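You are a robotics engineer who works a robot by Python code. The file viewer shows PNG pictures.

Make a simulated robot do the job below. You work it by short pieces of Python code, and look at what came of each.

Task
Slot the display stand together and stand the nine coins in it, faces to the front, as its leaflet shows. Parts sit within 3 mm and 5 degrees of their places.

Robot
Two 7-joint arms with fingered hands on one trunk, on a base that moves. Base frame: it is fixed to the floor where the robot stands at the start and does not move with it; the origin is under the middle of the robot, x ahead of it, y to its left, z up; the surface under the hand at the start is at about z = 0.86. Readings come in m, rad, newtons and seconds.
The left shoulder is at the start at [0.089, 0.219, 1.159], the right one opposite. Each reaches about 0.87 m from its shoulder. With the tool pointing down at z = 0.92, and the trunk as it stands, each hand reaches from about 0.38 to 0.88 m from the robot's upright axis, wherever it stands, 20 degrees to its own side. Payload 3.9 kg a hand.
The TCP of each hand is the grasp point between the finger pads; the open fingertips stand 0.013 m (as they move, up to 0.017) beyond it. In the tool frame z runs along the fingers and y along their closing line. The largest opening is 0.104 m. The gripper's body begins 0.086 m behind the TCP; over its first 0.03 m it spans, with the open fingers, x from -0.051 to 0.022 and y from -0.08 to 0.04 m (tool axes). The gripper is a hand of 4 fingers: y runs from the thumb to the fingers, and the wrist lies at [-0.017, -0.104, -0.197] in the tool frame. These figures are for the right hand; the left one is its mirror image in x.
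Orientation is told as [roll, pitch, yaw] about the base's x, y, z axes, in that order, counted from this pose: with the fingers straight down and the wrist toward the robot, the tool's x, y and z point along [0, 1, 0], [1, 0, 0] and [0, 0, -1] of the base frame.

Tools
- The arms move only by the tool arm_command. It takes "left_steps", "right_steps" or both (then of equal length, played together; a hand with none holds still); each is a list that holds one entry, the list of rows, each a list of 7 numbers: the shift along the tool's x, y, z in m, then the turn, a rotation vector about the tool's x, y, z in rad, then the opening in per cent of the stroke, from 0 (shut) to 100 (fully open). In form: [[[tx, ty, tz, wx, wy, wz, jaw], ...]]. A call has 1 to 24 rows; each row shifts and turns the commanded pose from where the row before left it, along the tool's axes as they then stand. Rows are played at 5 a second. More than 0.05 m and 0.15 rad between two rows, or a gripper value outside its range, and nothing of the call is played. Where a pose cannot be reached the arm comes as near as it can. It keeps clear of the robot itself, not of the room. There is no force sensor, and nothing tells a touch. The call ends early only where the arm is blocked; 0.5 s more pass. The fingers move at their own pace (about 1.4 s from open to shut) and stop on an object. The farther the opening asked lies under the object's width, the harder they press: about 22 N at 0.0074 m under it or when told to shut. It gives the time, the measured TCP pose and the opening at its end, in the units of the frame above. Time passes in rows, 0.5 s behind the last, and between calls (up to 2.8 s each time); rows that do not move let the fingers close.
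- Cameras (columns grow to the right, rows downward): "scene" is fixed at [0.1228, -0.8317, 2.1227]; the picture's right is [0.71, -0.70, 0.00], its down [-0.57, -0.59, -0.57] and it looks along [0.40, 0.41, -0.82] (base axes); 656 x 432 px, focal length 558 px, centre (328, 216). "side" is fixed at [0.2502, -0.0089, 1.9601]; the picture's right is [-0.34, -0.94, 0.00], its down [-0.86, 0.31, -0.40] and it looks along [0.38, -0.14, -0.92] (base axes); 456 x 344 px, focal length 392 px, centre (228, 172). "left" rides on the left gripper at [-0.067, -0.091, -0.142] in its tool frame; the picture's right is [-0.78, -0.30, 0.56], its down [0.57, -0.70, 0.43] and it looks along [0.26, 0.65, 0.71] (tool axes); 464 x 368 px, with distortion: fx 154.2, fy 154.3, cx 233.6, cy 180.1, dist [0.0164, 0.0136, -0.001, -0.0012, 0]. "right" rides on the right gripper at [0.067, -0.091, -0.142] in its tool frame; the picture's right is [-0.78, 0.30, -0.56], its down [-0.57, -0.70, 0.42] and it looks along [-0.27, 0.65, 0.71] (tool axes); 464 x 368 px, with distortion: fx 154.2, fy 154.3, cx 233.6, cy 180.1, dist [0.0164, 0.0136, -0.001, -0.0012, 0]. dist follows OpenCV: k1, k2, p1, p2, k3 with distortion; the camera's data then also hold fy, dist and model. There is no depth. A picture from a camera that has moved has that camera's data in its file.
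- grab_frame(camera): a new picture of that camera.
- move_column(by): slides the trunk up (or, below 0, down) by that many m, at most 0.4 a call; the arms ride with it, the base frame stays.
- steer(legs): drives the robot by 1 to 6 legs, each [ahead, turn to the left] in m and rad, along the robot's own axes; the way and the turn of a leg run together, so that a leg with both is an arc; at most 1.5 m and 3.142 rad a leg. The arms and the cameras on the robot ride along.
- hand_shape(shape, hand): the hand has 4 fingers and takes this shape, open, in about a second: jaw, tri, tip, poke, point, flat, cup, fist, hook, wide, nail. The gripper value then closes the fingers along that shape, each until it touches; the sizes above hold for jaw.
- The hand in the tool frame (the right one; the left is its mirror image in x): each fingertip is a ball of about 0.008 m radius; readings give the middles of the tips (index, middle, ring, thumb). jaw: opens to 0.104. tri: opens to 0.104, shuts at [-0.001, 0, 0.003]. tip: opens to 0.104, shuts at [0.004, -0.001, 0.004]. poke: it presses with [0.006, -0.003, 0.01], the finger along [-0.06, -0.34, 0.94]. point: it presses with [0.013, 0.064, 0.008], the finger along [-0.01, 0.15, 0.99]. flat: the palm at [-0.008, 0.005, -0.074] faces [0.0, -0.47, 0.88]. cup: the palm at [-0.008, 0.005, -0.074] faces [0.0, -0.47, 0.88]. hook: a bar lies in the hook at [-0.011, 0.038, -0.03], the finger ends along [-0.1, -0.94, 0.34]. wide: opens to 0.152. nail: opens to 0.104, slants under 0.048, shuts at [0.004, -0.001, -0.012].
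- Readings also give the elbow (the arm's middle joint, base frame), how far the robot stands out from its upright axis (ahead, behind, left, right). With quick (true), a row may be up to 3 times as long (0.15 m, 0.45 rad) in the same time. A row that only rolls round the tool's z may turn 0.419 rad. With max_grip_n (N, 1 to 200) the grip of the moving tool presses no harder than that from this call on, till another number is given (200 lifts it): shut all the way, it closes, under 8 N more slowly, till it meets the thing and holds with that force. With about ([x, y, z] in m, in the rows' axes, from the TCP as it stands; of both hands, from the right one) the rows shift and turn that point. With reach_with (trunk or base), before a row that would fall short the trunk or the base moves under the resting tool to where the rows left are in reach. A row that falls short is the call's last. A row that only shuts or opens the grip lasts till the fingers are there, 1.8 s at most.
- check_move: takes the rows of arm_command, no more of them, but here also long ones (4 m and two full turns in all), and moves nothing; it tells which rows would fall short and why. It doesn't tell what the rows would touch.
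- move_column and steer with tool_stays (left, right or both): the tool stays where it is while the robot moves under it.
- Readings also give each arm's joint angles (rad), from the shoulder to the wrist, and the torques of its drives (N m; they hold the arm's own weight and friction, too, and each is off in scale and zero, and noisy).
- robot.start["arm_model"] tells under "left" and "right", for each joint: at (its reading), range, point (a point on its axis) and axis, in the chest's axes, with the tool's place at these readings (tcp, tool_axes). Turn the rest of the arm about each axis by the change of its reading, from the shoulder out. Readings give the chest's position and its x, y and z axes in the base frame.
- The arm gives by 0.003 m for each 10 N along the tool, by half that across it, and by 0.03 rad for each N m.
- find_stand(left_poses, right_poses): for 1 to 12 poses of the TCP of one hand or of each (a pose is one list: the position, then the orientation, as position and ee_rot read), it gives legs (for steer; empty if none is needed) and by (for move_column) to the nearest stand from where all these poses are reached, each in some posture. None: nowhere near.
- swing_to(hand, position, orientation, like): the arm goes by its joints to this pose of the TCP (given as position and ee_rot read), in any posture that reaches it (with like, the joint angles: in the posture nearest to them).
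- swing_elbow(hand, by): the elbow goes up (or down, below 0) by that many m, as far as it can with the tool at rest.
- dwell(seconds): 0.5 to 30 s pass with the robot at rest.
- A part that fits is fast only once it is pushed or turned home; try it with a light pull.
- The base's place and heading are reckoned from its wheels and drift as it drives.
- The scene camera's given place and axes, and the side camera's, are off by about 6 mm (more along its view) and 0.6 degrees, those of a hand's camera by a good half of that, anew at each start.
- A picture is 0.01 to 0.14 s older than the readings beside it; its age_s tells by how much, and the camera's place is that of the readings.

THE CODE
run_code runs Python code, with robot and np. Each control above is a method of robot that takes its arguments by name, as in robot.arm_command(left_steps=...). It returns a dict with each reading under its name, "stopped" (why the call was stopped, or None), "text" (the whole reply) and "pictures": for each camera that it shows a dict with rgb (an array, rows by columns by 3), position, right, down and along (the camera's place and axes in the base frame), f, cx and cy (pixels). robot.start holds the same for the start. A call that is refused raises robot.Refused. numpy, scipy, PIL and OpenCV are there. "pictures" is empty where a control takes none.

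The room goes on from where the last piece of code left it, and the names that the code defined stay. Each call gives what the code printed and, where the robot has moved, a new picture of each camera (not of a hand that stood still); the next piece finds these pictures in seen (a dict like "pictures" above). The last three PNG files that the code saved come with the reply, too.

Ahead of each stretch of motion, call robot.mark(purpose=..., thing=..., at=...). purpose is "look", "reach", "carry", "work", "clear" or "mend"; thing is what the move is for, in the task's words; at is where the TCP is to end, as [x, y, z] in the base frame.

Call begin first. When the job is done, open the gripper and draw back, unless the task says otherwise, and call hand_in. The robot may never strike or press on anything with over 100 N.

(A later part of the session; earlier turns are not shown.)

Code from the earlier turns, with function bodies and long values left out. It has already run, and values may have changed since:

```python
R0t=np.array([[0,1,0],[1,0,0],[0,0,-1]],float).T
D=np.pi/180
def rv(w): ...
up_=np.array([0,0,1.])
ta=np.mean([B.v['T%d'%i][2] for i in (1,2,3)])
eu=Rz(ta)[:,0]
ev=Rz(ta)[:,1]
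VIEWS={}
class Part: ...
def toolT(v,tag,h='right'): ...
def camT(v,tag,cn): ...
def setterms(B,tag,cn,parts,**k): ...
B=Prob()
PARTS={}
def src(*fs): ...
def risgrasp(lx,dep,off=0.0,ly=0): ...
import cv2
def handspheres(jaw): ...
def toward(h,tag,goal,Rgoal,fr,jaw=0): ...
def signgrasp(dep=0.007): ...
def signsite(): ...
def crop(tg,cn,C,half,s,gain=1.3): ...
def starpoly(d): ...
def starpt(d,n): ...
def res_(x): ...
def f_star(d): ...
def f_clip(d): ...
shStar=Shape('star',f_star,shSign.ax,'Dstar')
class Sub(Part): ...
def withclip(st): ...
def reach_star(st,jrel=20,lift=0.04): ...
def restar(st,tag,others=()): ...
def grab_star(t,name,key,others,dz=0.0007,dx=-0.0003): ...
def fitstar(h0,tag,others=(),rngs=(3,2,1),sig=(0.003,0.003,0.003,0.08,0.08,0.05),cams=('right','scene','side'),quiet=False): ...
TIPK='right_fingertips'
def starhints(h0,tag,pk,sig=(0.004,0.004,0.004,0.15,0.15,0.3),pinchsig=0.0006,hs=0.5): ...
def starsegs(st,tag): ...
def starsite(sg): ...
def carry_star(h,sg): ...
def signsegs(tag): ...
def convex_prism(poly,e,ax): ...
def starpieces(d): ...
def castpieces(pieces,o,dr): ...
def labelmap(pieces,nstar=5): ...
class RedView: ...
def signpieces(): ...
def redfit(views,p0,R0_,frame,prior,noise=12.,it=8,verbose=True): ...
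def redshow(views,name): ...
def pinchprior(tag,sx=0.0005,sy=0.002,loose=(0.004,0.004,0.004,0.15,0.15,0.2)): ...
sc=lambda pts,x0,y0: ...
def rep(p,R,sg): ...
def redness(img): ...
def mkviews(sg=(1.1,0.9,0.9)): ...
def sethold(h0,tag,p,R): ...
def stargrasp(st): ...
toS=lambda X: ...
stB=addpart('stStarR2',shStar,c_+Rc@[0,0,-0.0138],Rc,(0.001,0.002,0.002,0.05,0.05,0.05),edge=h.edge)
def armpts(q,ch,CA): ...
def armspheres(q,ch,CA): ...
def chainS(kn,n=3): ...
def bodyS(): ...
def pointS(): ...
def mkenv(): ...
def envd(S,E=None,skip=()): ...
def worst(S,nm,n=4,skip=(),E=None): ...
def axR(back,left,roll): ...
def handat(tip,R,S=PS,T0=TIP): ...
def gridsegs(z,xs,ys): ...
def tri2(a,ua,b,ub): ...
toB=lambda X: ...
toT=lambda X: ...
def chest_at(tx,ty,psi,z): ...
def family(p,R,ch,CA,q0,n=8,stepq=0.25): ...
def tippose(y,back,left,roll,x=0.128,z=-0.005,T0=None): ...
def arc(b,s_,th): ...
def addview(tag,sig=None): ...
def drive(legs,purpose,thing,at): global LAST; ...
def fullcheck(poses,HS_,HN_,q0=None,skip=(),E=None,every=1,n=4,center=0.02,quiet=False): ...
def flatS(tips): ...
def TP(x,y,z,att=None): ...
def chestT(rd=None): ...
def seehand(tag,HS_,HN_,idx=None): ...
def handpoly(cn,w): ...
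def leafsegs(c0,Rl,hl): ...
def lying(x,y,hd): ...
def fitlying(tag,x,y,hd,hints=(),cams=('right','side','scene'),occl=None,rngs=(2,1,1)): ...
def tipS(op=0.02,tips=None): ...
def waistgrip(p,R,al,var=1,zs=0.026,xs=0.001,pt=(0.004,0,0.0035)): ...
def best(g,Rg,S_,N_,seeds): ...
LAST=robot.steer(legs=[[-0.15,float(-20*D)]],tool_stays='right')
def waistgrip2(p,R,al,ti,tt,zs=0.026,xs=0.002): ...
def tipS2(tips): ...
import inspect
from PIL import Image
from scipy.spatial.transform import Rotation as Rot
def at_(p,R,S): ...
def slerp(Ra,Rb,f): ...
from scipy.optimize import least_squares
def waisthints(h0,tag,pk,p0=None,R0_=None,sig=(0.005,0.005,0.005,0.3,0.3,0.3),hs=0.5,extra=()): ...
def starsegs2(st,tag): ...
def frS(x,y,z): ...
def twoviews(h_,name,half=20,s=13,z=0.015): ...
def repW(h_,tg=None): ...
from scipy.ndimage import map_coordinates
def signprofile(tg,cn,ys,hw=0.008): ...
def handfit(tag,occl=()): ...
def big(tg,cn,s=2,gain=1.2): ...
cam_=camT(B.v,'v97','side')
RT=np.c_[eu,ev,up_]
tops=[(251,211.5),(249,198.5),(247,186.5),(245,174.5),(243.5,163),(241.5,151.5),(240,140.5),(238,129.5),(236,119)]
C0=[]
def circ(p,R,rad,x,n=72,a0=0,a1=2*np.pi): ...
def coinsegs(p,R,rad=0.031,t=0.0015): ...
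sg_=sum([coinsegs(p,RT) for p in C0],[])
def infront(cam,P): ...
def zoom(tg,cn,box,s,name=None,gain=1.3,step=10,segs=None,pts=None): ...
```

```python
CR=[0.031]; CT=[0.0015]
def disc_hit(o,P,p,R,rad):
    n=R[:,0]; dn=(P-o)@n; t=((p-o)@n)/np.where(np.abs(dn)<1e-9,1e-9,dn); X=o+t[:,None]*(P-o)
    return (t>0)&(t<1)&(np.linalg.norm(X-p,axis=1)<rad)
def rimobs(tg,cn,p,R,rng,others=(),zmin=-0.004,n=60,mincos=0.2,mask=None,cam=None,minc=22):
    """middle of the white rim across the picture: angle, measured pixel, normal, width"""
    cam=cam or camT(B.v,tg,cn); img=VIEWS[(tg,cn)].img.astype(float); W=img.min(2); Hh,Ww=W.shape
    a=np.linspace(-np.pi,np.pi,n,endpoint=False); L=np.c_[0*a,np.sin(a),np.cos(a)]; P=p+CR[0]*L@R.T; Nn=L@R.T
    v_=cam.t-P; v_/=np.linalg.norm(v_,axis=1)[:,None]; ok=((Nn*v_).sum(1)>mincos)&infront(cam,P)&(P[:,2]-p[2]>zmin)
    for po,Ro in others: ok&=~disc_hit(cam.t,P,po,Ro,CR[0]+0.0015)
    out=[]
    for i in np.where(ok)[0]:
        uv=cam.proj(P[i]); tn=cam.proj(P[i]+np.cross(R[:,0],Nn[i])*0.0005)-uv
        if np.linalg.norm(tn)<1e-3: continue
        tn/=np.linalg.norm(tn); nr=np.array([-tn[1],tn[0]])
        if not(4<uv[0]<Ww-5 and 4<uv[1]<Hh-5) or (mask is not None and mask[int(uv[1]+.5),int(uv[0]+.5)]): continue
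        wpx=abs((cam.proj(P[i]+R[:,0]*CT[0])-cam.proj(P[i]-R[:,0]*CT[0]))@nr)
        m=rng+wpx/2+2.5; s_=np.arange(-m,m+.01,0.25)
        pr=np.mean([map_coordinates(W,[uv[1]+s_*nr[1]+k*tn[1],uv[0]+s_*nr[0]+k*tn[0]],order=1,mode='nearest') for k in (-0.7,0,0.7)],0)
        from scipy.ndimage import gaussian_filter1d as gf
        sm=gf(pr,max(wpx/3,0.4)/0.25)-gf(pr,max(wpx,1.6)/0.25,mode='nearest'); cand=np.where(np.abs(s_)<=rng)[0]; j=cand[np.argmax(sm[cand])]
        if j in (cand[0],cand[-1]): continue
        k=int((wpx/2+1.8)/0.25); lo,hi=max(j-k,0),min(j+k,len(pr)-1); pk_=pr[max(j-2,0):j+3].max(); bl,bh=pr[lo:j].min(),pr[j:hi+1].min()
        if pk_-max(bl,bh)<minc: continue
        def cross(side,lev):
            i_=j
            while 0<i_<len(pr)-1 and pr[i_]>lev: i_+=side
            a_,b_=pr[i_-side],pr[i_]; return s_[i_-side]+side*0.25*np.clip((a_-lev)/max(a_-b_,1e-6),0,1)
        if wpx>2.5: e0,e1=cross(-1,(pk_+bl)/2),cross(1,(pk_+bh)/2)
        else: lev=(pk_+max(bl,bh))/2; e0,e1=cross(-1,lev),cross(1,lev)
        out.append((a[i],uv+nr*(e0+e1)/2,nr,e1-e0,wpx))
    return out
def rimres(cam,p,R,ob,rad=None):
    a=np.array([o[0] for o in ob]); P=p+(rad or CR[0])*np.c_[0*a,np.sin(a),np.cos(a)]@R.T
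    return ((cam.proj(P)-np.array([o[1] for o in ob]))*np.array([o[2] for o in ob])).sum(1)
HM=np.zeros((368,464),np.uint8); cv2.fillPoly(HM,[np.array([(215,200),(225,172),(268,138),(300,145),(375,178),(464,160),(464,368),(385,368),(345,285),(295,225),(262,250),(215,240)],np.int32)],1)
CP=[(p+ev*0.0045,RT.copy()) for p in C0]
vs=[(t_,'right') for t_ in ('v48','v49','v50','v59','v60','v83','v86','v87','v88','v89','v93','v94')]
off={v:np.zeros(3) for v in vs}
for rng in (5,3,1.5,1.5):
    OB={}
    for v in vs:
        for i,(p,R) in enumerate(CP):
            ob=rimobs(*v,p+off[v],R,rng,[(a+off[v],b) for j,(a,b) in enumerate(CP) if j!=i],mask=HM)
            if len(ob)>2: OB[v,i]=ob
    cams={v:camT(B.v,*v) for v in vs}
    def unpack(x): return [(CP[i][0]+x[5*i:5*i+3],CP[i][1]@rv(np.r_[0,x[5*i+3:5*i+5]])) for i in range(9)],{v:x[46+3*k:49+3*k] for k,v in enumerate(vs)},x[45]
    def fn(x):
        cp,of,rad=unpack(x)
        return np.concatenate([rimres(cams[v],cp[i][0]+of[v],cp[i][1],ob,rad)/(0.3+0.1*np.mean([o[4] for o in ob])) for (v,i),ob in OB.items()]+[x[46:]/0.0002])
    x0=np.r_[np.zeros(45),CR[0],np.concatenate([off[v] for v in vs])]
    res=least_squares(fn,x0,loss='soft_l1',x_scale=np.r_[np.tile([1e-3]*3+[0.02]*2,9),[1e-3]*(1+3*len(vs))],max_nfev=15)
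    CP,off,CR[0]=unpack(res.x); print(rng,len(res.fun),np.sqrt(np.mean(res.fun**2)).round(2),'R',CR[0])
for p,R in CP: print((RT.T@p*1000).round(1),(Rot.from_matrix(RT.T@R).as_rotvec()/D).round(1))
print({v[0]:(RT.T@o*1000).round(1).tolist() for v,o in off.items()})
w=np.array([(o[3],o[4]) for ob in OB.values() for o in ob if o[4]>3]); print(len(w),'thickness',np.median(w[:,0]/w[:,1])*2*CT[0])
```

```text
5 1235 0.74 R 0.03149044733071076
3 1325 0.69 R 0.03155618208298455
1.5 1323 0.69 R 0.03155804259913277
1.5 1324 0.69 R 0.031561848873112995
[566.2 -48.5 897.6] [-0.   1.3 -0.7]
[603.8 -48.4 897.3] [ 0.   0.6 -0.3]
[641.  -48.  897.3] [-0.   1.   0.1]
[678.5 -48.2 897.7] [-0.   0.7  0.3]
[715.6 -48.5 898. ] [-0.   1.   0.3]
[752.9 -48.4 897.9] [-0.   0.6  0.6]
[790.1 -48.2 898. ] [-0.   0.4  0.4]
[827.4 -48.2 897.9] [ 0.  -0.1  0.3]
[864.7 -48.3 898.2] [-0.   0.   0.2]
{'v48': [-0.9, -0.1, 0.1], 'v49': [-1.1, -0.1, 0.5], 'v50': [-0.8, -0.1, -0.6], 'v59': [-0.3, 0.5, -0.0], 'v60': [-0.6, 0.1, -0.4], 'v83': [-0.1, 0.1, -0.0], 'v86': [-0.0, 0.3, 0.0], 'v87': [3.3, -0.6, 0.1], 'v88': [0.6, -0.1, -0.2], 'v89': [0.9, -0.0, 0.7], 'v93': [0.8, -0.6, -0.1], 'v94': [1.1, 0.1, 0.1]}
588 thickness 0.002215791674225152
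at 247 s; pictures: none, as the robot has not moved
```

```python
for t_ in ['v%d'%i for i in range(58,80)]:
    if (t_,'right') in VIEWS:
        r_=VIEWS[(t_,'right')].read; print(t_,r_.get('right_shape'),r_['right_width'],np.round(np.array(r_[TIPK])*1000,1).tolist())
for k in PARTS:
    if PARTS[k].held and PARTS[k].shape is shStar and not k.startswith('stA@'):
        p_,R_=PARTS[k].local(B.v); print(k,(p_*1000).round(1),'normal',R_[:,0].round(3),'up',R_[:,2].round(3))
print(R0t)
S_j,N_j=handspheres(0); print([(n,(s_*1000).round(0).tolist()) for n,s_ in zip(N_j,S_j)][:42])
```

```text
v58 jaw 0.0379 [[9.2, 27.4, 4.2], [-11.0, 26.3, 4.4], [-32.5, 26.0, -0.9], [-0.7, -28.5, 3.0]]
v59 jaw 0.0164 [[8.3, 16.4, 3.7], [-11.1, 17.1, 4.4], [-31.3, 16.3, 0.3], [-0.1, -15.8, 3.2]]
v60 jaw 0.0 [[8.0, 9.3, 4.4], [-11.2, 7.1, 4.0], [-30.6, 5.1, 1.1], [0.4, -8.2, 3.3]]
v61 jaw 0.0 [[8.0, 9.3, 4.4], [-11.3, 7.0, 2.5], [-30.0, 3.9, 0.1], [-0.7, -6.5, 3.0]]
v62 jaw 0.0 [[8.0, 9.3, 4.4], [-11.3, 7.0, 2.5], [-30.1, 3.4, -0.7], [-0.7, -6.5, 3.0]]
v63 jaw 0.0 [[7.1, 8.6, 4.1], [-11.3, 7.0, 2.5], [-30.2, 4.4, -0.2], [0.2, -6.8, 1.7]]
v64 jaw 0.0001 [[7.1, 8.6, 4.1], [-11.3, 7.0, 2.5], [-29.9, 4.1, 0.0], [0.2, -6.8, 1.7]]
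v65 jaw 0.0003 [[7.1, 8.6, 4.1], [-11.3, 7.0, 2.5], [-29.7, 4.3, 0.1], [0.2, -6.8, 1.7]]
v66 jaw 0.0001 [[7.1, 8.6, 4.1], [-11.3, 7.0, 2.5], [-29.7, 4.3, 0.1], [0.2, -7.7, 3.3]]
v67 jaw 0.0174 [[8.0, 15.8, 4.1], [-11.6, 15.1, 3.6], [-31.7, 16.2, 0.1], [-0.7, -16.9, 3.6]]
v68 jaw 0.0006 [[6.5, 7.1, 3.7], [-10.7, 9.0, 3.4], [-29.9, 2.1, -0.4], [-1.0, -8.1, 1.9]]
v69 jaw 0.0 [[6.5, 7.1, 3.7], [-10.9, 7.7, 3.9], [-29.9, 2.1, -0.4], [0.5, -6.9, 1.9]]
v70 jaw 0.0 [[6.5, 7.1, 3.7], [-10.9, 7.7, 3.9], [-29.9, 2.1, -0.4], [0.5, -6.9, 1.9]]
v71 jaw 0.0 [[6.5, 7.1, 3.7], [-10.9, 7.7, 3.9], [-29.9, 2.1, -0.4], [0.5, -6.9, 1.9]]
v72 jaw 0.0161 [[8.1, 15.9, 3.3], [-11.6, 15.5, 3.3], [-31.3, 16.5, 1.0], [-0.5, -16.9, 2.9]]
v73 jaw 0.0005 [[7.2, 6.3, 3.9], [-10.4, 8.6, 4.0], [-30.3, 2.0, -0.5], [0.5, -8.7, 2.8]]
v74 jaw 0.0001 [[7.2, 6.3, 3.9], [-10.4, 8.6, 4.0], [-28.7, 0.6, -0.2], [0.7, -8.4, 1.9]]
v75 jaw 0.0001 [[7.2, 6.3, 3.9], [-10.4, 8.6, 4.0], [-28.7, 0.6, -0.2], [0.7, -8.4, 1.9]]
v76 jaw 0.0001 [[7.2, 6.3, 3.9], [-10.4, 8.6, 4.0], [-28.7, 0.6, -0.2], [0.7, -8.4, 1.9]]
v77 jaw 0.0313 [[8.7, 23.3, 4.1], [-11.0, 23.7, 4.1], [-31.5, 22.9, 0.4], [0.0, -24.1, 3.4]]
v78 jaw 0.0606 [[10.9, 38.0, 4.4], [-11.3, 39.3, 4.1], [-32.4, 38.4, -0.5], [-0.4, -39.0, 3.0]]
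v79 jaw 0.0608 [[10.9, 38.0, 4.4], [-11.3, 39.3, 4.1], [-32.4, 39.3, 0.6], [0.1, -40.5, 2.8]]
holdA1 [ 0.1 -1.4 39.1] normal [-0.159  0.987  0.035] up [ 0.     0.036 -0.999]
holdA1@v68 [ 0.6 -3.9 37.3] normal [0.011 0.994 0.11 ] up [-0.004  0.11  -0.994]
holdA1@v69 [ 1.3 -3.9 39.4] normal [0.012 0.992 0.128] up [-0.022  0.128 -0.992]
holdB1 [ 0.3 -4.5 40.3] normal [-0.031  0.996  0.086] up [-0.008  0.086 -0.996]
holdB1@v73 [ 0.  -3.7 38.9] normal [0.016 0.996 0.089] up [-0.035  0.089 -0.995]
holdB1@v74 [ 1.  -4.2 39.8] normal [0.057 0.992 0.111] up [-0.065  0.114 -0.991]
[[ 0.  1.  0.]
 [ 1.  0.  0.]
 [ 0.  0. -1.]]
[('index0', [7.0, 8.0, 4.0, 8.0]), ('index0', [8.0, 12.0, -2.0, 8.0]), ('index0', [9.0, 17.0, -7.0, 8.0]), ('index1', [10.0, 21.0, -13.0, 8.0]), ('index1', [10.0, 24.0, -21.0, 9.0]), ('index1', [11.0, 27.0, -29.0, 9.0]), ('index2', [12.0, 30.0, -37.0, 10.0]), ('index2', [12.0, 29.0, -50.0, 11.0]), ('index2', [12.0, 27.0, -62.0, 13.0]), ('indexe', [12.0, 26.0, -75.0, 14.0]), ('middle0', [-11.0, 8.0, 4.0, 8.0]), ('middle0', [-11.0, 12.0, -2.0, 8.0]), ('middle0', [-11.0, 17.0, -7.0, 8.0]), ('middle1', [-11.0, 21.0, -13.0, 8.0]), ('middle1', [-11.0, 24.0, -21.0, 9.0]), ('middle1', [-11.0, 27.0, -29.0, 9.0]), ('middle2', [-11.0, 30.0, -37.0, 10.0]), ('middle2', [-11.0, 29.0, -50.0, 11.0]), ('middle2', [-11.0, 27.0, -62.0, 13.0]), ('middlee', [-11.0, 26.0, -75.0, 14.0]), ('ring0', [-30.0, 8.0, 1.0, 8.0]), ('ring0', [-31.0, 12.0, -5.0, 8.0]), ('ring0', [-32.0, 17.0, -10.0, 8.0]), ('ring1', [-32.0, 21.0, -16.0, 8.0]), ('ring1', [-33.0, 24.0, -23.0, 9.0]), ('ring1', [-34.0, 27.0, -30.0, 9.0]), ('ring2', [-35.0, 30.0, -37.0, 10.0]), ('ring2', [-35.0, 29.0, -50.0, 11.0]), ('ring2', [-35.0, 27.0, -62.0, 13.0]), ('ringe', [-35.0, 26.0, -75.0, 14.0]), ('thumb0', [0.0, -9.0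, 3.0, 8.0]), ('thumb0', [0.0, -13.0, -2.0, 8.0]), ('thumb0', [0.0, -17.0, -7.0, 9.0]), ('thumb1', [0.0, -20.0, -12.0, 9.0]), ('thumb1', [0.0, -23.0, -18.0, 9.0]), ('thumb1', [0.0, -26.0, -25.0, 10.0]), ('thumb2', [0.0, -29.0, -31.0, 10.0]), ('thumb2', [-1.0, -31.0, -41.0, 12.0]), ('thumb2', [-1.0, -33.0, -50.0, 14.0]), ('thumbe', [-2.0, -35.0, -60.0, 16.0]), ('palm0', [-13.0, 5.0, -105.0, 33.0]), ('palm0', [-14.0, -10.0, -113.0, 35.0])]
at 247 s; pictures: none, as the robot has not moved
```

```python
def gridover(tg,x,box,s,gain=1.6):
    tp,tR=toolT(B.v,tg); segs=[]
    for y in (0,0.01,0.02,0.03,0.04,0.05): segs.append([tp+tR@[x,y,z] for z in np.linspace(0.02,-0.08,21)])
    for z in np.arange(0.02,-0.081,-0.02): segs.append([tp+tR@[x,y,z] for y in np.linspace(0,0.05,11)])
    im=zoom(tg,'right',box,s,gain=gain,segs=segs); cam=camT(B.v,tg,'right')
    for y in (0,0.02,0.04):
        for z in (0.0,-0.02,-0.04,-0.06):
            uv=(cam.proj(tp+tR@[x,y,z])-box[:2]+0.5)*s; cv2.putText(im,'%d,%d'%(y*1000,z*1000),(int(uv[0]),int(uv[1])),cv2.FONT_HERSHEY_SIMPLEX,0.45,(255,80,80),1)
    return im
Image.fromarray(np.vstack([np.hstack([gridover(t_,0.011,(210,135,310,235),9),zoom(t_,'right',(210,135,310,235),9,gain=2.2)]) for t_ in ('v70','v67')])).save('z1.png')
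```

```text
at 247 s; pictures: z1.png
```

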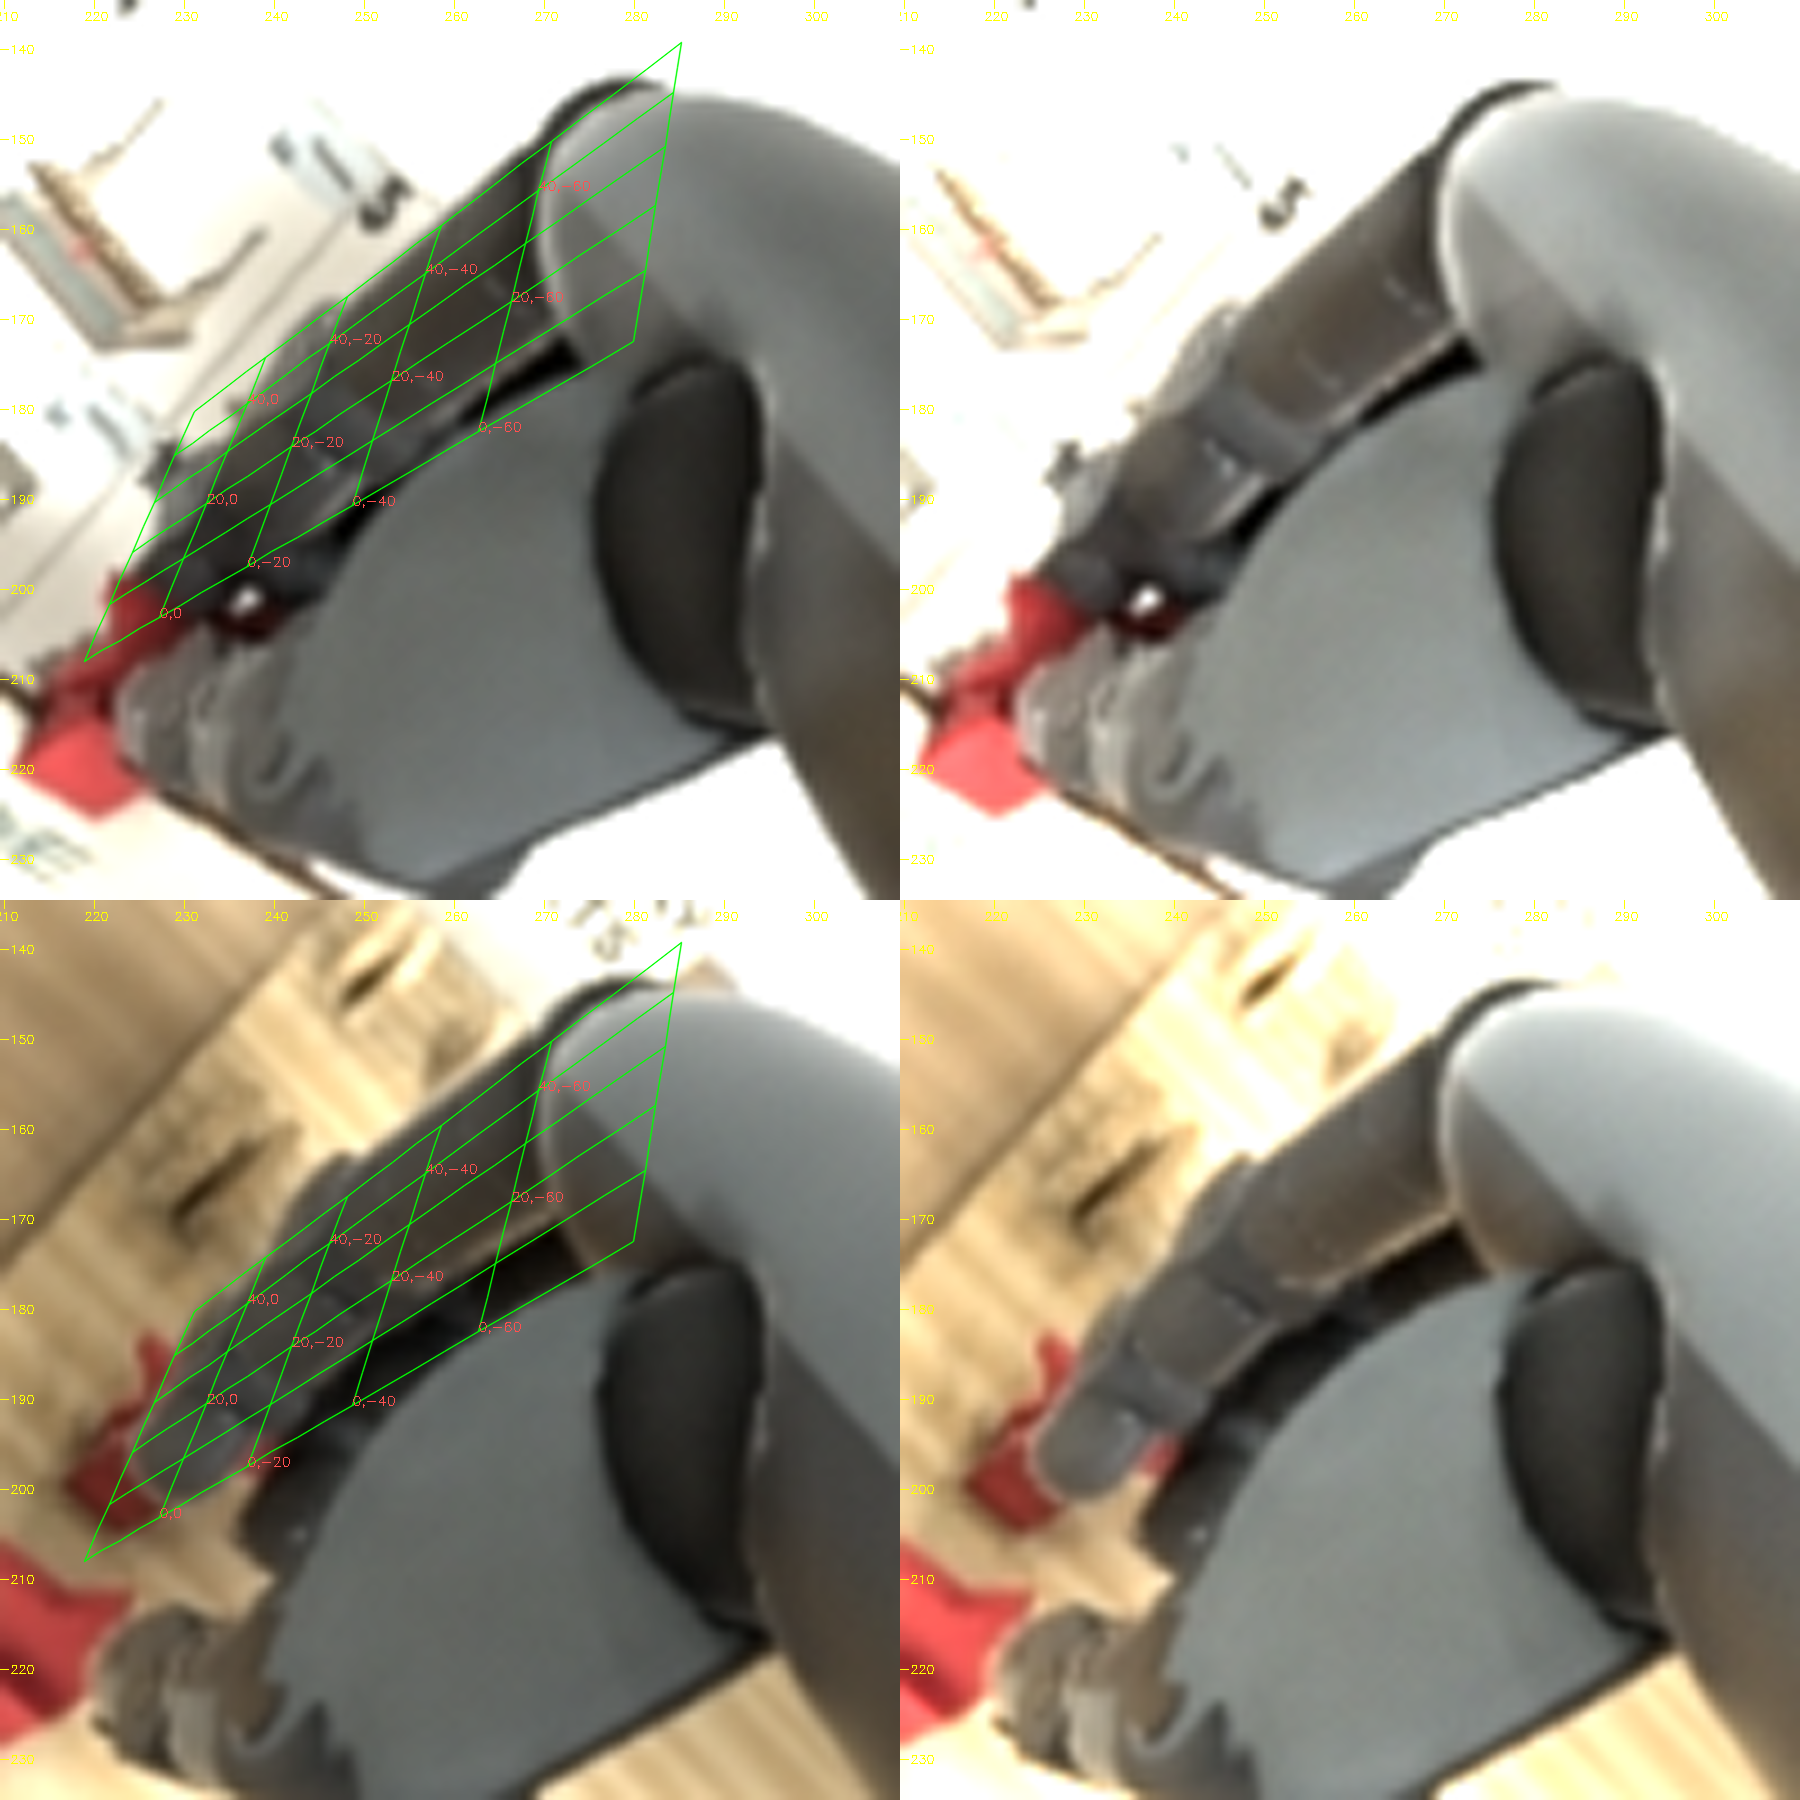

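```python
rows=[]
for (t_,cn),V in VIEWS.items():
    if cn not in ('scene','side') or (t_,'right') not in VIEWS: continue
    r_=VIEWS[(t_,'right')].read
    try: tp,tR=toolT(B.v,t_)
    except Exception: continue
    cam_=camT(B.v,t_,cn); d_=tp-cam_.t; dist=np.linalg.norm(d_); d_=tR.T@d_/dist
    if r_.get('right_shape','jaw')=='jaw' and r_['right_width']<0.03 and abs(d_[1])<0.35: rows.append((abs(d_[1])-abs(d_[0]),t_,cn,d_.round(2),r_['right_width'],round(dist/cam_.f*1000,2)))
for r_ in sorted(rows,key=lambda a:a[0])[:25]: print(r_[1:])
```

```text
('v72', 'scene', array([0.7 , 0.14, 0.7 ]), 0.0161, np.float64(3.06))
('v73', 'scene', array([0.69, 0.15, 0.71]), 0.0005, np.float64(3.1))
('v68', 'scene', array([0.66, 0.24, 0.71]), 0.0006, np.float64(3.09))
('v67', 'scene', array([0.67, 0.25, 0.7 ]), 0.0174, np.float64(3.04))
('v34', 'side', array([-0.43,  0.04,  0.9 ]), 0.0159, np.float64(2.92))
('v35', 'side', array([-0.41,  0.05,  0.91]), 0.0016, np.float64(2.98))
('v18', 'side', array([-0.42,  0.07,  0.9 ]), 0.0157, np.float64(2.93))
('v19', 'side', array([-0.42,  0.08,  0.91]), 0.0007, np.float64(2.99))
('v50', 'side', array([-0.46,  0.14,  0.88]), 0.0, np.float64(2.83))
('v59', 'side', array([-0.41, -0.12,  0.9 ]), 0.0164, np.float64(2.85))
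('v49', 'side', array([-0.43,  0.15,  0.89]), 0.0, np.float64(2.98))
('v48', 'side', array([-0.44,  0.16,  0.88]), 0.0124, np.float64(2.91))
('v60', 'side', array([-0.39, -0.12,  0.91]), 0.0, np.float64(2.91))
('v22', 'side', array([-0.47,  0.23,  0.85]), 0.0003, np.float64(3.06))
('v23', 'side', array([-0.46,  0.22,  0.86]), 0.0004, np.float64(3.1))
('v36', 'side', array([-0.48,  0.27,  0.83]), 0.0015, np.float64(2.99))
('v21', 'side', array([-0.44,  0.24,  0.86]), 0.0003, np.float64(3.04))
('v20', 'side', array([-0.42,  0.23,  0.88]), 0.0, np.float64(3.02))
('v37', 'side', array([-0.46,  0.29,  0.84]), 0.0015, np.float64(3.02))
('v38', 'side', array([-0.46,  0.29,  0.84]), 0.0015, np.float64(3.06))
('v72', 'side', array([0.32, 0.25, 0.91]), 0.0161, np.float64(2.91))
('v73', 'side', array([0.31, 0.25, 0.92]), 0.0005, np.float64(2.99))
('v68', 'side', array([0.27, 0.29, 0.92]), 0.0006, np.float64(2.96))
('v67', 'side', array([0.27, 0.3 , 0.91]), 0.0174, np.float64(2.87))
('v20', 'scene', array([0.24, 0.3 , 0.92]), 0.0, np.float64(2.34))
at 247 s; pictures: none, as the robot has not moved
```

```python
def gridview(tg,cn,x,half=22,s=14,gain=1.7):
    tp,tR=toolT(B.v,tg); segs=[]; cam=camT(B.v,tg,cn); uv=cam.proj(tp+tR@[0,0.005,-0.03]).astype(int); box=(uv[0]-half,uv[1]-half,uv[0]+half,uv[1]+half)
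    for y in (0,0.02,0.04,0.05): segs.append([tp+tR@[x,y,z] for z in np.linspace(0.02,-0.08,6)])
    for z in np.arange(0.02,-0.081,-0.02): segs.append([tp+tR@[x,y,z] for y in np.linspace(0,0.05,3)])
    tips=np.array(VIEWS[(tg,'right')].read[TIPK])
    return np.vstack([zoom(tg,cn,box,s,gain=gain),zoom(tg,cn,box,s,gain=gain,segs=segs,pts=[cam.proj(tp+tR@q) for q in tips])])
Image.fromarray(np.hstack([gridview(t_,'scene',-0.011) for t_ in ('v72','v73','v68')])).save('z1.png')
Image.fromarray(np.hstack([gridview(t_,'side',-0.011) for t_ in ('v34','v35','v19')])).save('z2.png')
zoom('v97','scene',(0,0,120,90),12,'z3.png',gain=1.6)
```

```text
at 247 s; pictures: z1.png, z2.png, z3.png
```

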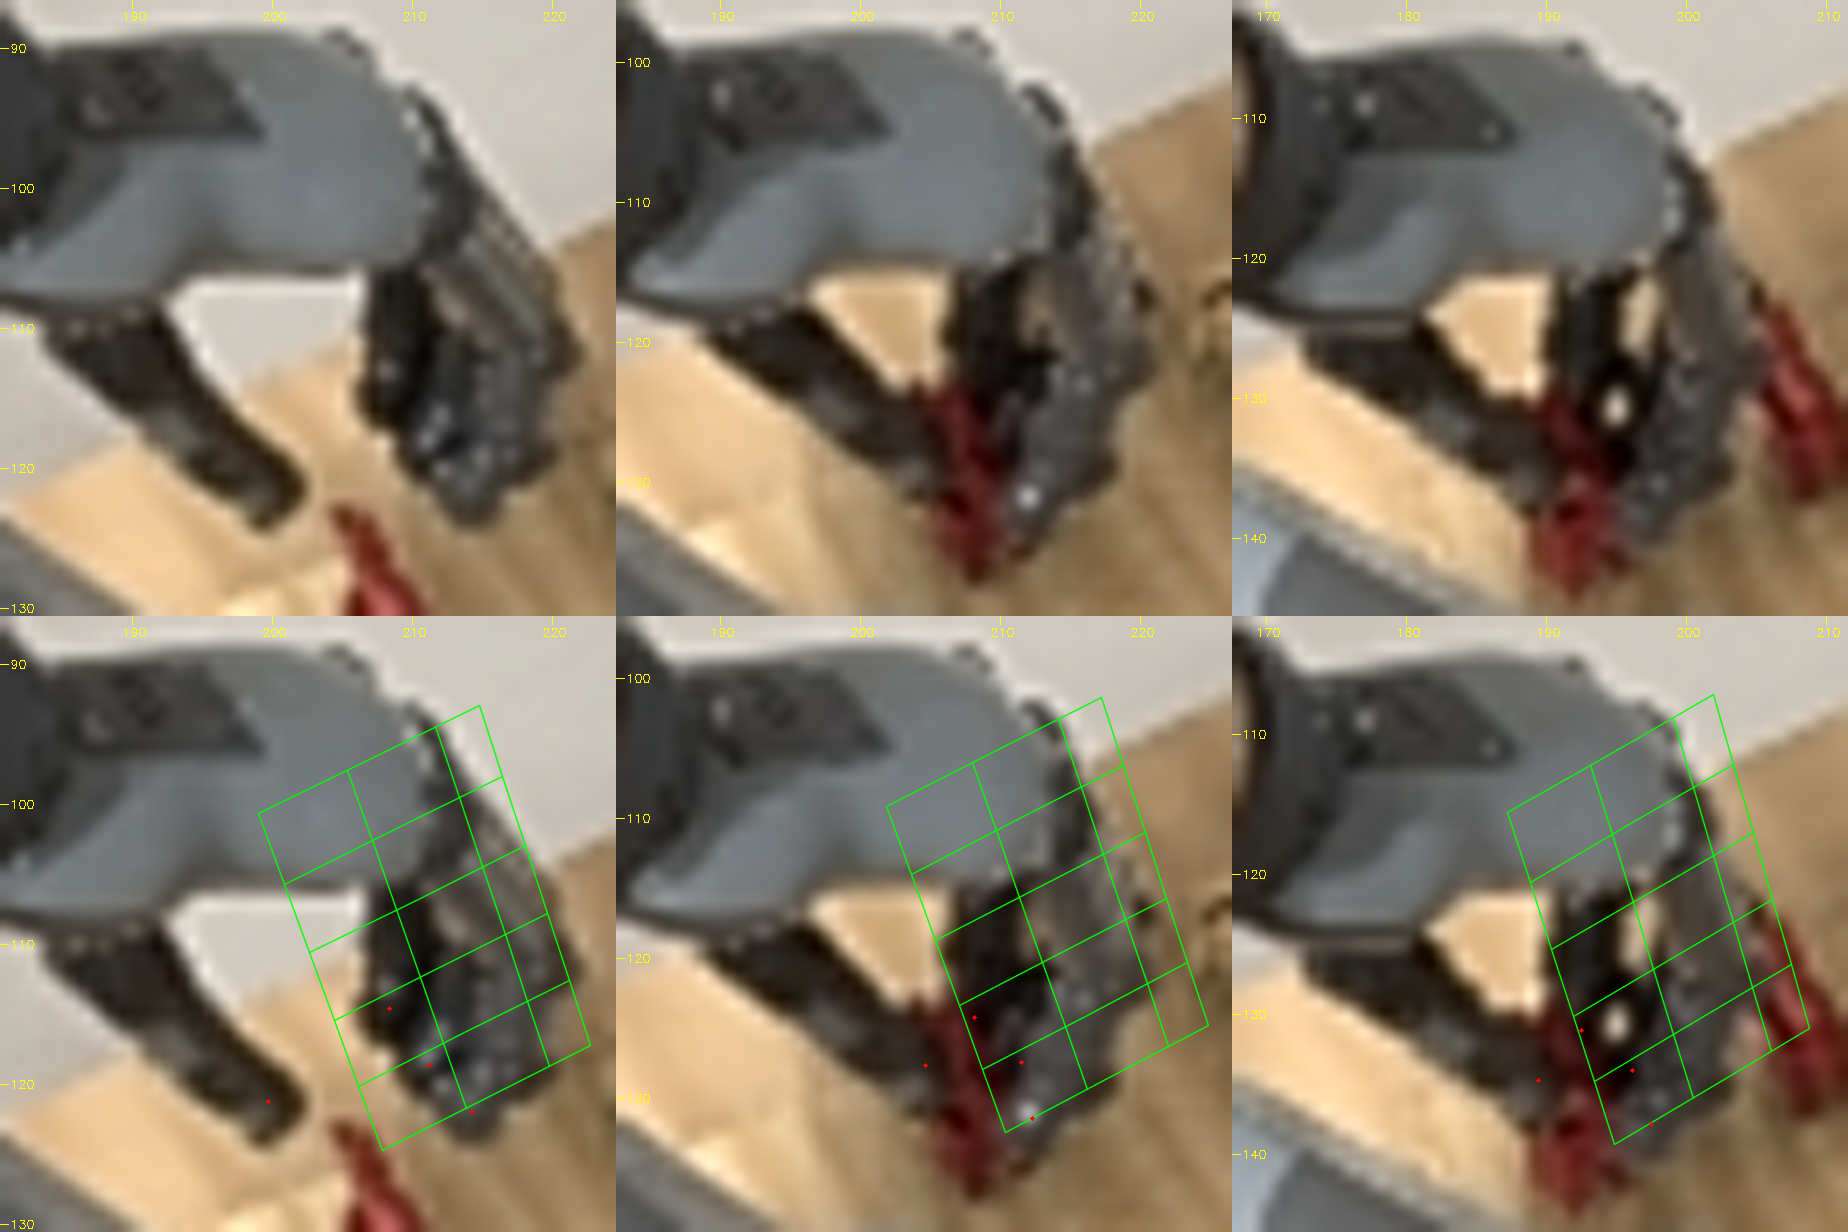

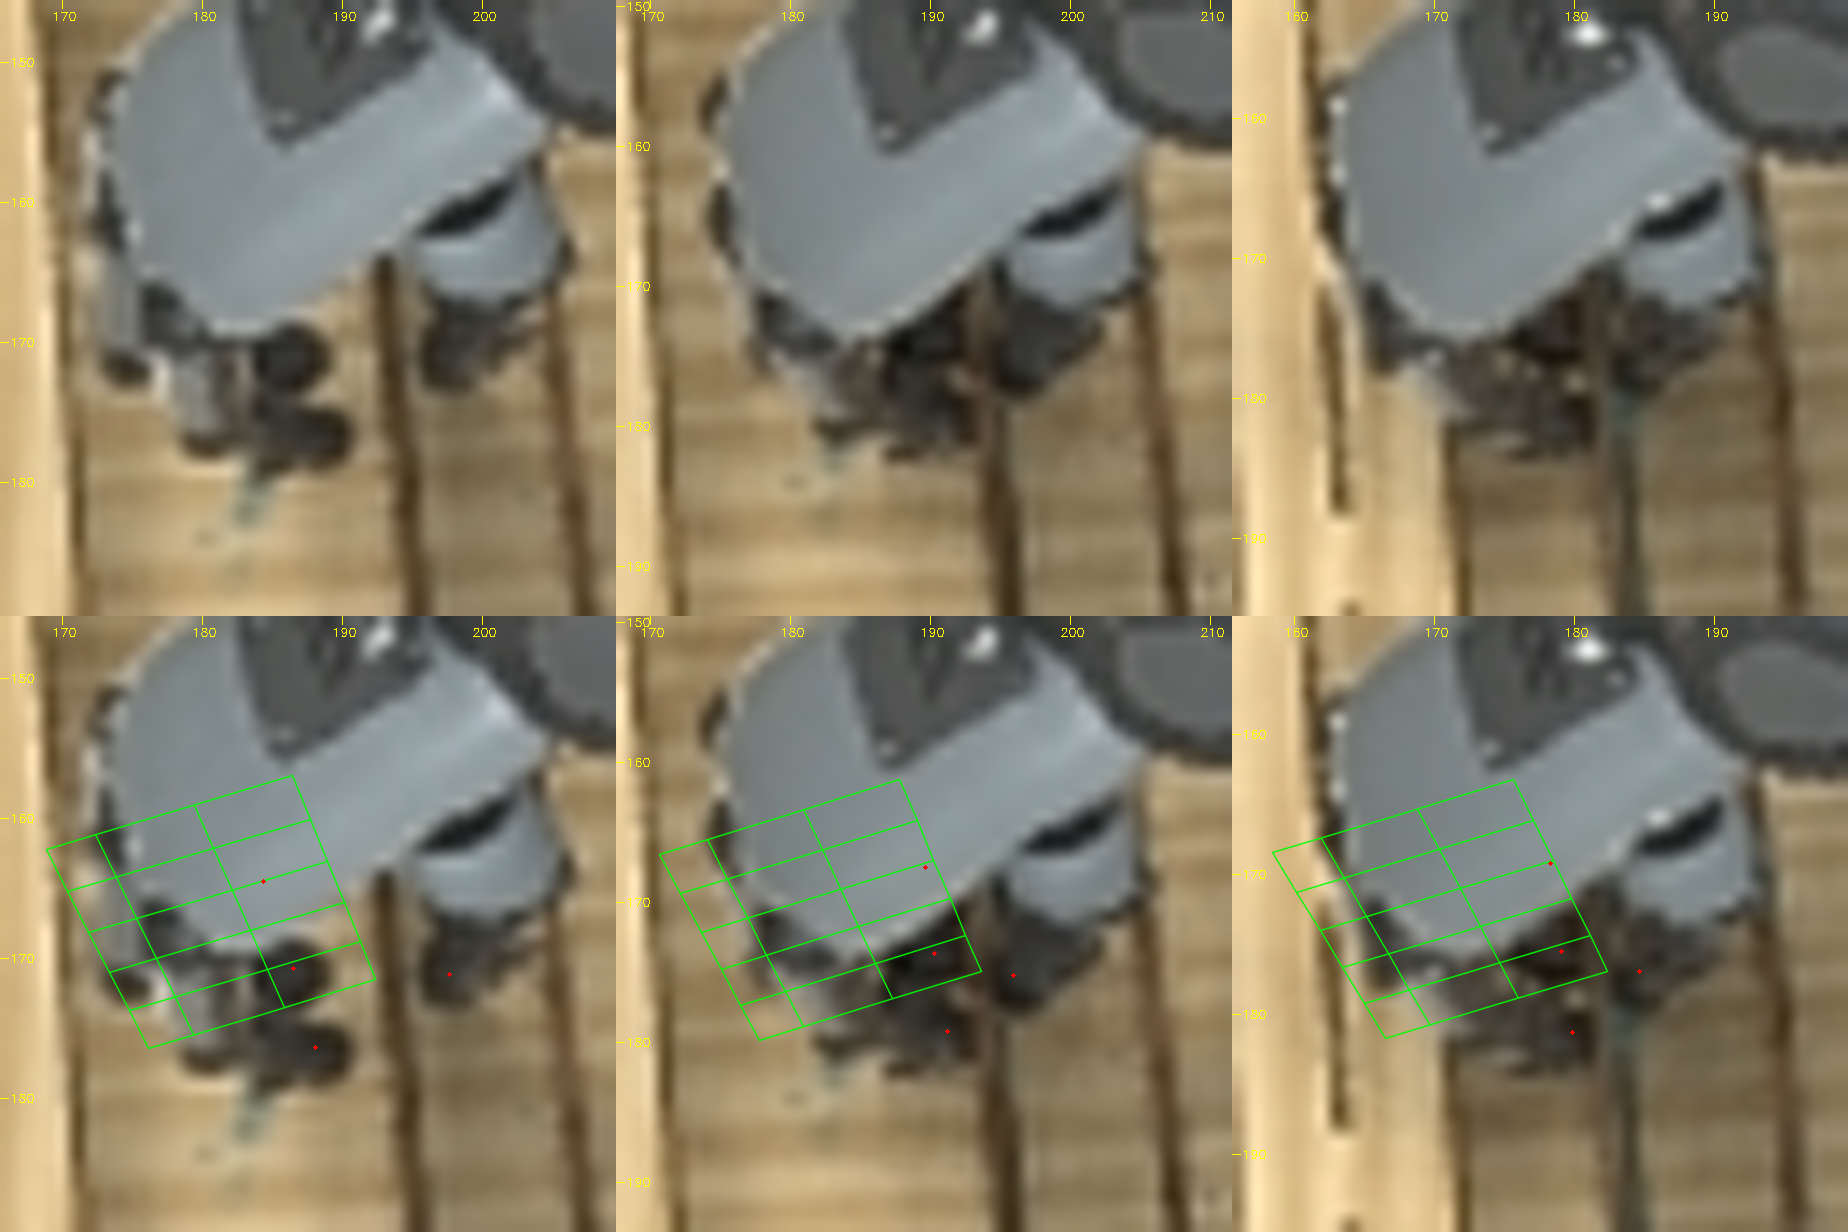

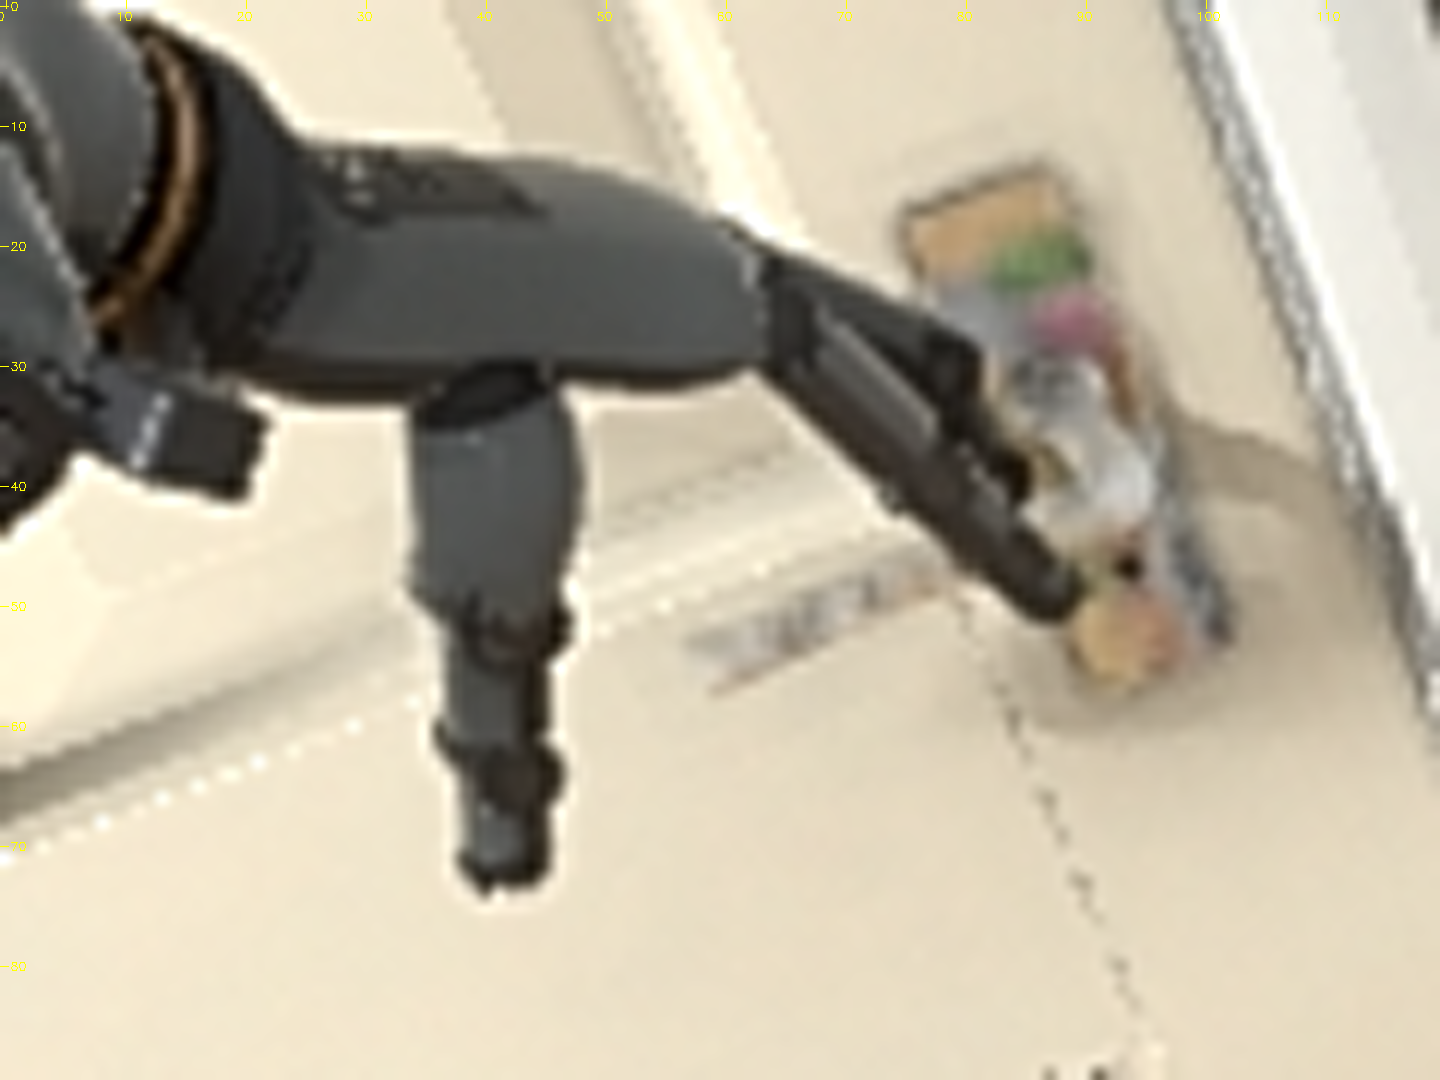

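```python
rows=[]
for (t_,cn),V in VIEWS.items():
    if cn not in ('scene','side') or (t_,'right') not in VIEWS: continue
    r_=VIEWS[(t_,'right')].read
    try: tp,tR=toolT(B.v,t_)
    except Exception: continue
    cam_=camT(B.v,t_,cn); d_=tp+tR@[-0.01,0.04,-0.015]-cam_.t; dist=np.linalg.norm(d_); d_=tR.T@d_/dist
    th=np.arctan2(-d_[1],d_[2])/D
    if th>3: rows.append((round(th),t_,cn,d_.round(2).tolist(),r_.get('right_shape'),r_['right_width'],round(dist/cam_.f*1000,2)))
for r_ in sorted(rows,key=lambda a:a[0]): print(r_)
for t_ in ('v81','v83','v86','v87','v88'): print(t_,VIEWS[(t_,'right')].read[TIPK])
print(LAST['left_fingertips'])
```

```text
(5, 'v59', 'side', [-0.43, -0.08, 0.9], 'jaw', 0.0164, np.float64(2.81))
(5, 'v60', 'side', [-0.4, -0.08, 0.91], 'jaw', 0.0, np.float64(2.88))
(16, 'v15', 'side', [0.01, -0.28, 0.96], 'jaw', 0.0016, np.float64(2.91))
(16, 'v17', 'side', [0.02, -0.28, 0.96], 'jaw', 0.0272, np.float64(2.95))
(17, 'v16', 'side', [0.02, -0.29, 0.96], 'jaw', 0.0021, np.float64(2.94))
(17, 'v96', 'scene', [-0.47, -0.26, 0.84], 'tip', 0.0155, np.float64(2.17))
(17, 'v97', 'scene', [-0.46, -0.26, 0.85], 'tip', 0.0155, np.float64(2.18))
(17, 'v98', 'scene', [-0.46, -0.26, 0.85], 'tip', 0.0471, np.float64(2.19))
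(18, 'v95', 'scene', [-0.46, -0.27, 0.85], 'tip', 0.0155, np.float64(2.15))
(23, 'v94', 'scene', [-0.46, -0.35, 0.82], 'tip', 0.0155, np.float64(2.2))
(24, 'v4', 'side', [-0.01, -0.4, 0.92], 'jaw', 0.0001, np.float64(3.1))
(24, 'v5', 'side', [-0.01, -0.4, 0.92], 'jaw', 0.0001, np.float64(3.1))
(26, 'v8', 'side', [0.04, -0.44, 0.9], 'jaw', 0.0001, np.float64(3.14))
(26, 'v9', 'side', [0.05, -0.44, 0.9], 'jaw', 0.0001, np.float64(3.15))
(26, 'v10', 'side', [0.04, -0.44, 0.9], 'jaw', 0.0001, np.float64(3.15))
(26, 'v11', 'side', [0.04, -0.44, 0.9], 'jaw', 0.0001, np.float64(3.15))
(26, 'v12', 'side', [0.03, -0.44, 0.9], 'jaw', 0.0254, np.float64(3.16))
(27, 'v6', 'side', [0.05, -0.45, 0.89], 'jaw', 0.0001, np.float64(3.12))
(27, 'v7', 'side', [0.05, -0.45, 0.89], 'jaw', 0.0001, np.float64(3.13))
v81 [[0.0167, 0.0946, -0.0247], [-0.0117, 0.1063, -0.0199], [-0.0393, 0.0969, -0.0235], [0.0424, 0.056, -0.0473]]
v83 [[0.0165, 0.0954, -0.0248], [-0.0117, 0.1063, -0.0199], [-0.0393, 0.0969, -0.0235], [0.0424, 0.056, -0.0473]]
v86 [[0.0165, 0.0954, -0.0248], [-0.0117, 0.1063, -0.0199], [-0.0393, 0.0969, -0.0235], [0.0424, 0.056, -0.0473]]
v87 [[0.0165, 0.0954, -0.0248], [-0.0117, 0.1063, -0.0199], [-0.0393, 0.0969, -0.0235], [0.0424, 0.056, -0.0473]]
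v88 [[0.0121, 0.0579, 0.0028], [-0.0101, -0.004, -0.0457], [-0.0297, -0.0077, -0.0539], [-0.0002, -0.06, 0.001]]
[[-0.0123, 0.0581, 0.0033], [0.0112, 0.0595, 0.0045], [0.035, 0.06, -0.0007], [-0.0002, -0.0608, 0.001]]
at 247 s; pictures: none, as the robot has not moved
```

```python
def supview(tg,cn,half=24,s=12,gain=1.7):
    tp,tR=toolT(B.v,tg); cam=camT(B.v,tg,cn); uv=cam.proj(tp+tR@[-0.01,0.01,-0.02]).astype(int); box=(uv[0]-half,uv[1]-half,uv[0]+half,uv[1]+half)
    d_=tR.T@(tp+tR@[-0.01,0.04,-0.015]-cam.t); th=np.arctan2(-d_[1],d_[2]); n_=np.array([0,np.cos(th),np.sin(th)]); t_=np.array([0,-np.sin(th),np.cos(th)])
    segs=[[tp+tR@([0,0,0.0035]+n_*k-t_*0.03+[x,0,0]) for x in (-0.06,0.04)] for k in (0,0.02,0.03,0.04)]
    tips=np.array(VIEWS[(tg,'right')].read[TIPK])
    im=np.vstack([zoom(tg,cn,box,s,gain=gain),zoom(tg,cn,box,s,gain=gain,segs=segs,pts=[cam.proj(tp+tR@q) for q in tips])])
    cv2.putText(im,'%s %d deg'%(tg,th/D),(30,50),cv2.FONT_HERSHEY_SIMPLEX,0.7,(255,0,0),2); return im
Image.fromarray(np.hstack([supview(t_,'side') for t_ in ('v15','v17','v60')])).save('z1.png')
Image.fromarray(np.hstack([supview(t_,'side') for t_ in ('v4','v8','v12')])).save('z2.png')
Image.fromarray(np.hstack([supview(t_,'scene',32,9) for t_ in ('v94','v96','v98')])).save('z3.png')
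```

```text
at 247 s; pictures: z1.png, z2.png, z3.png
```

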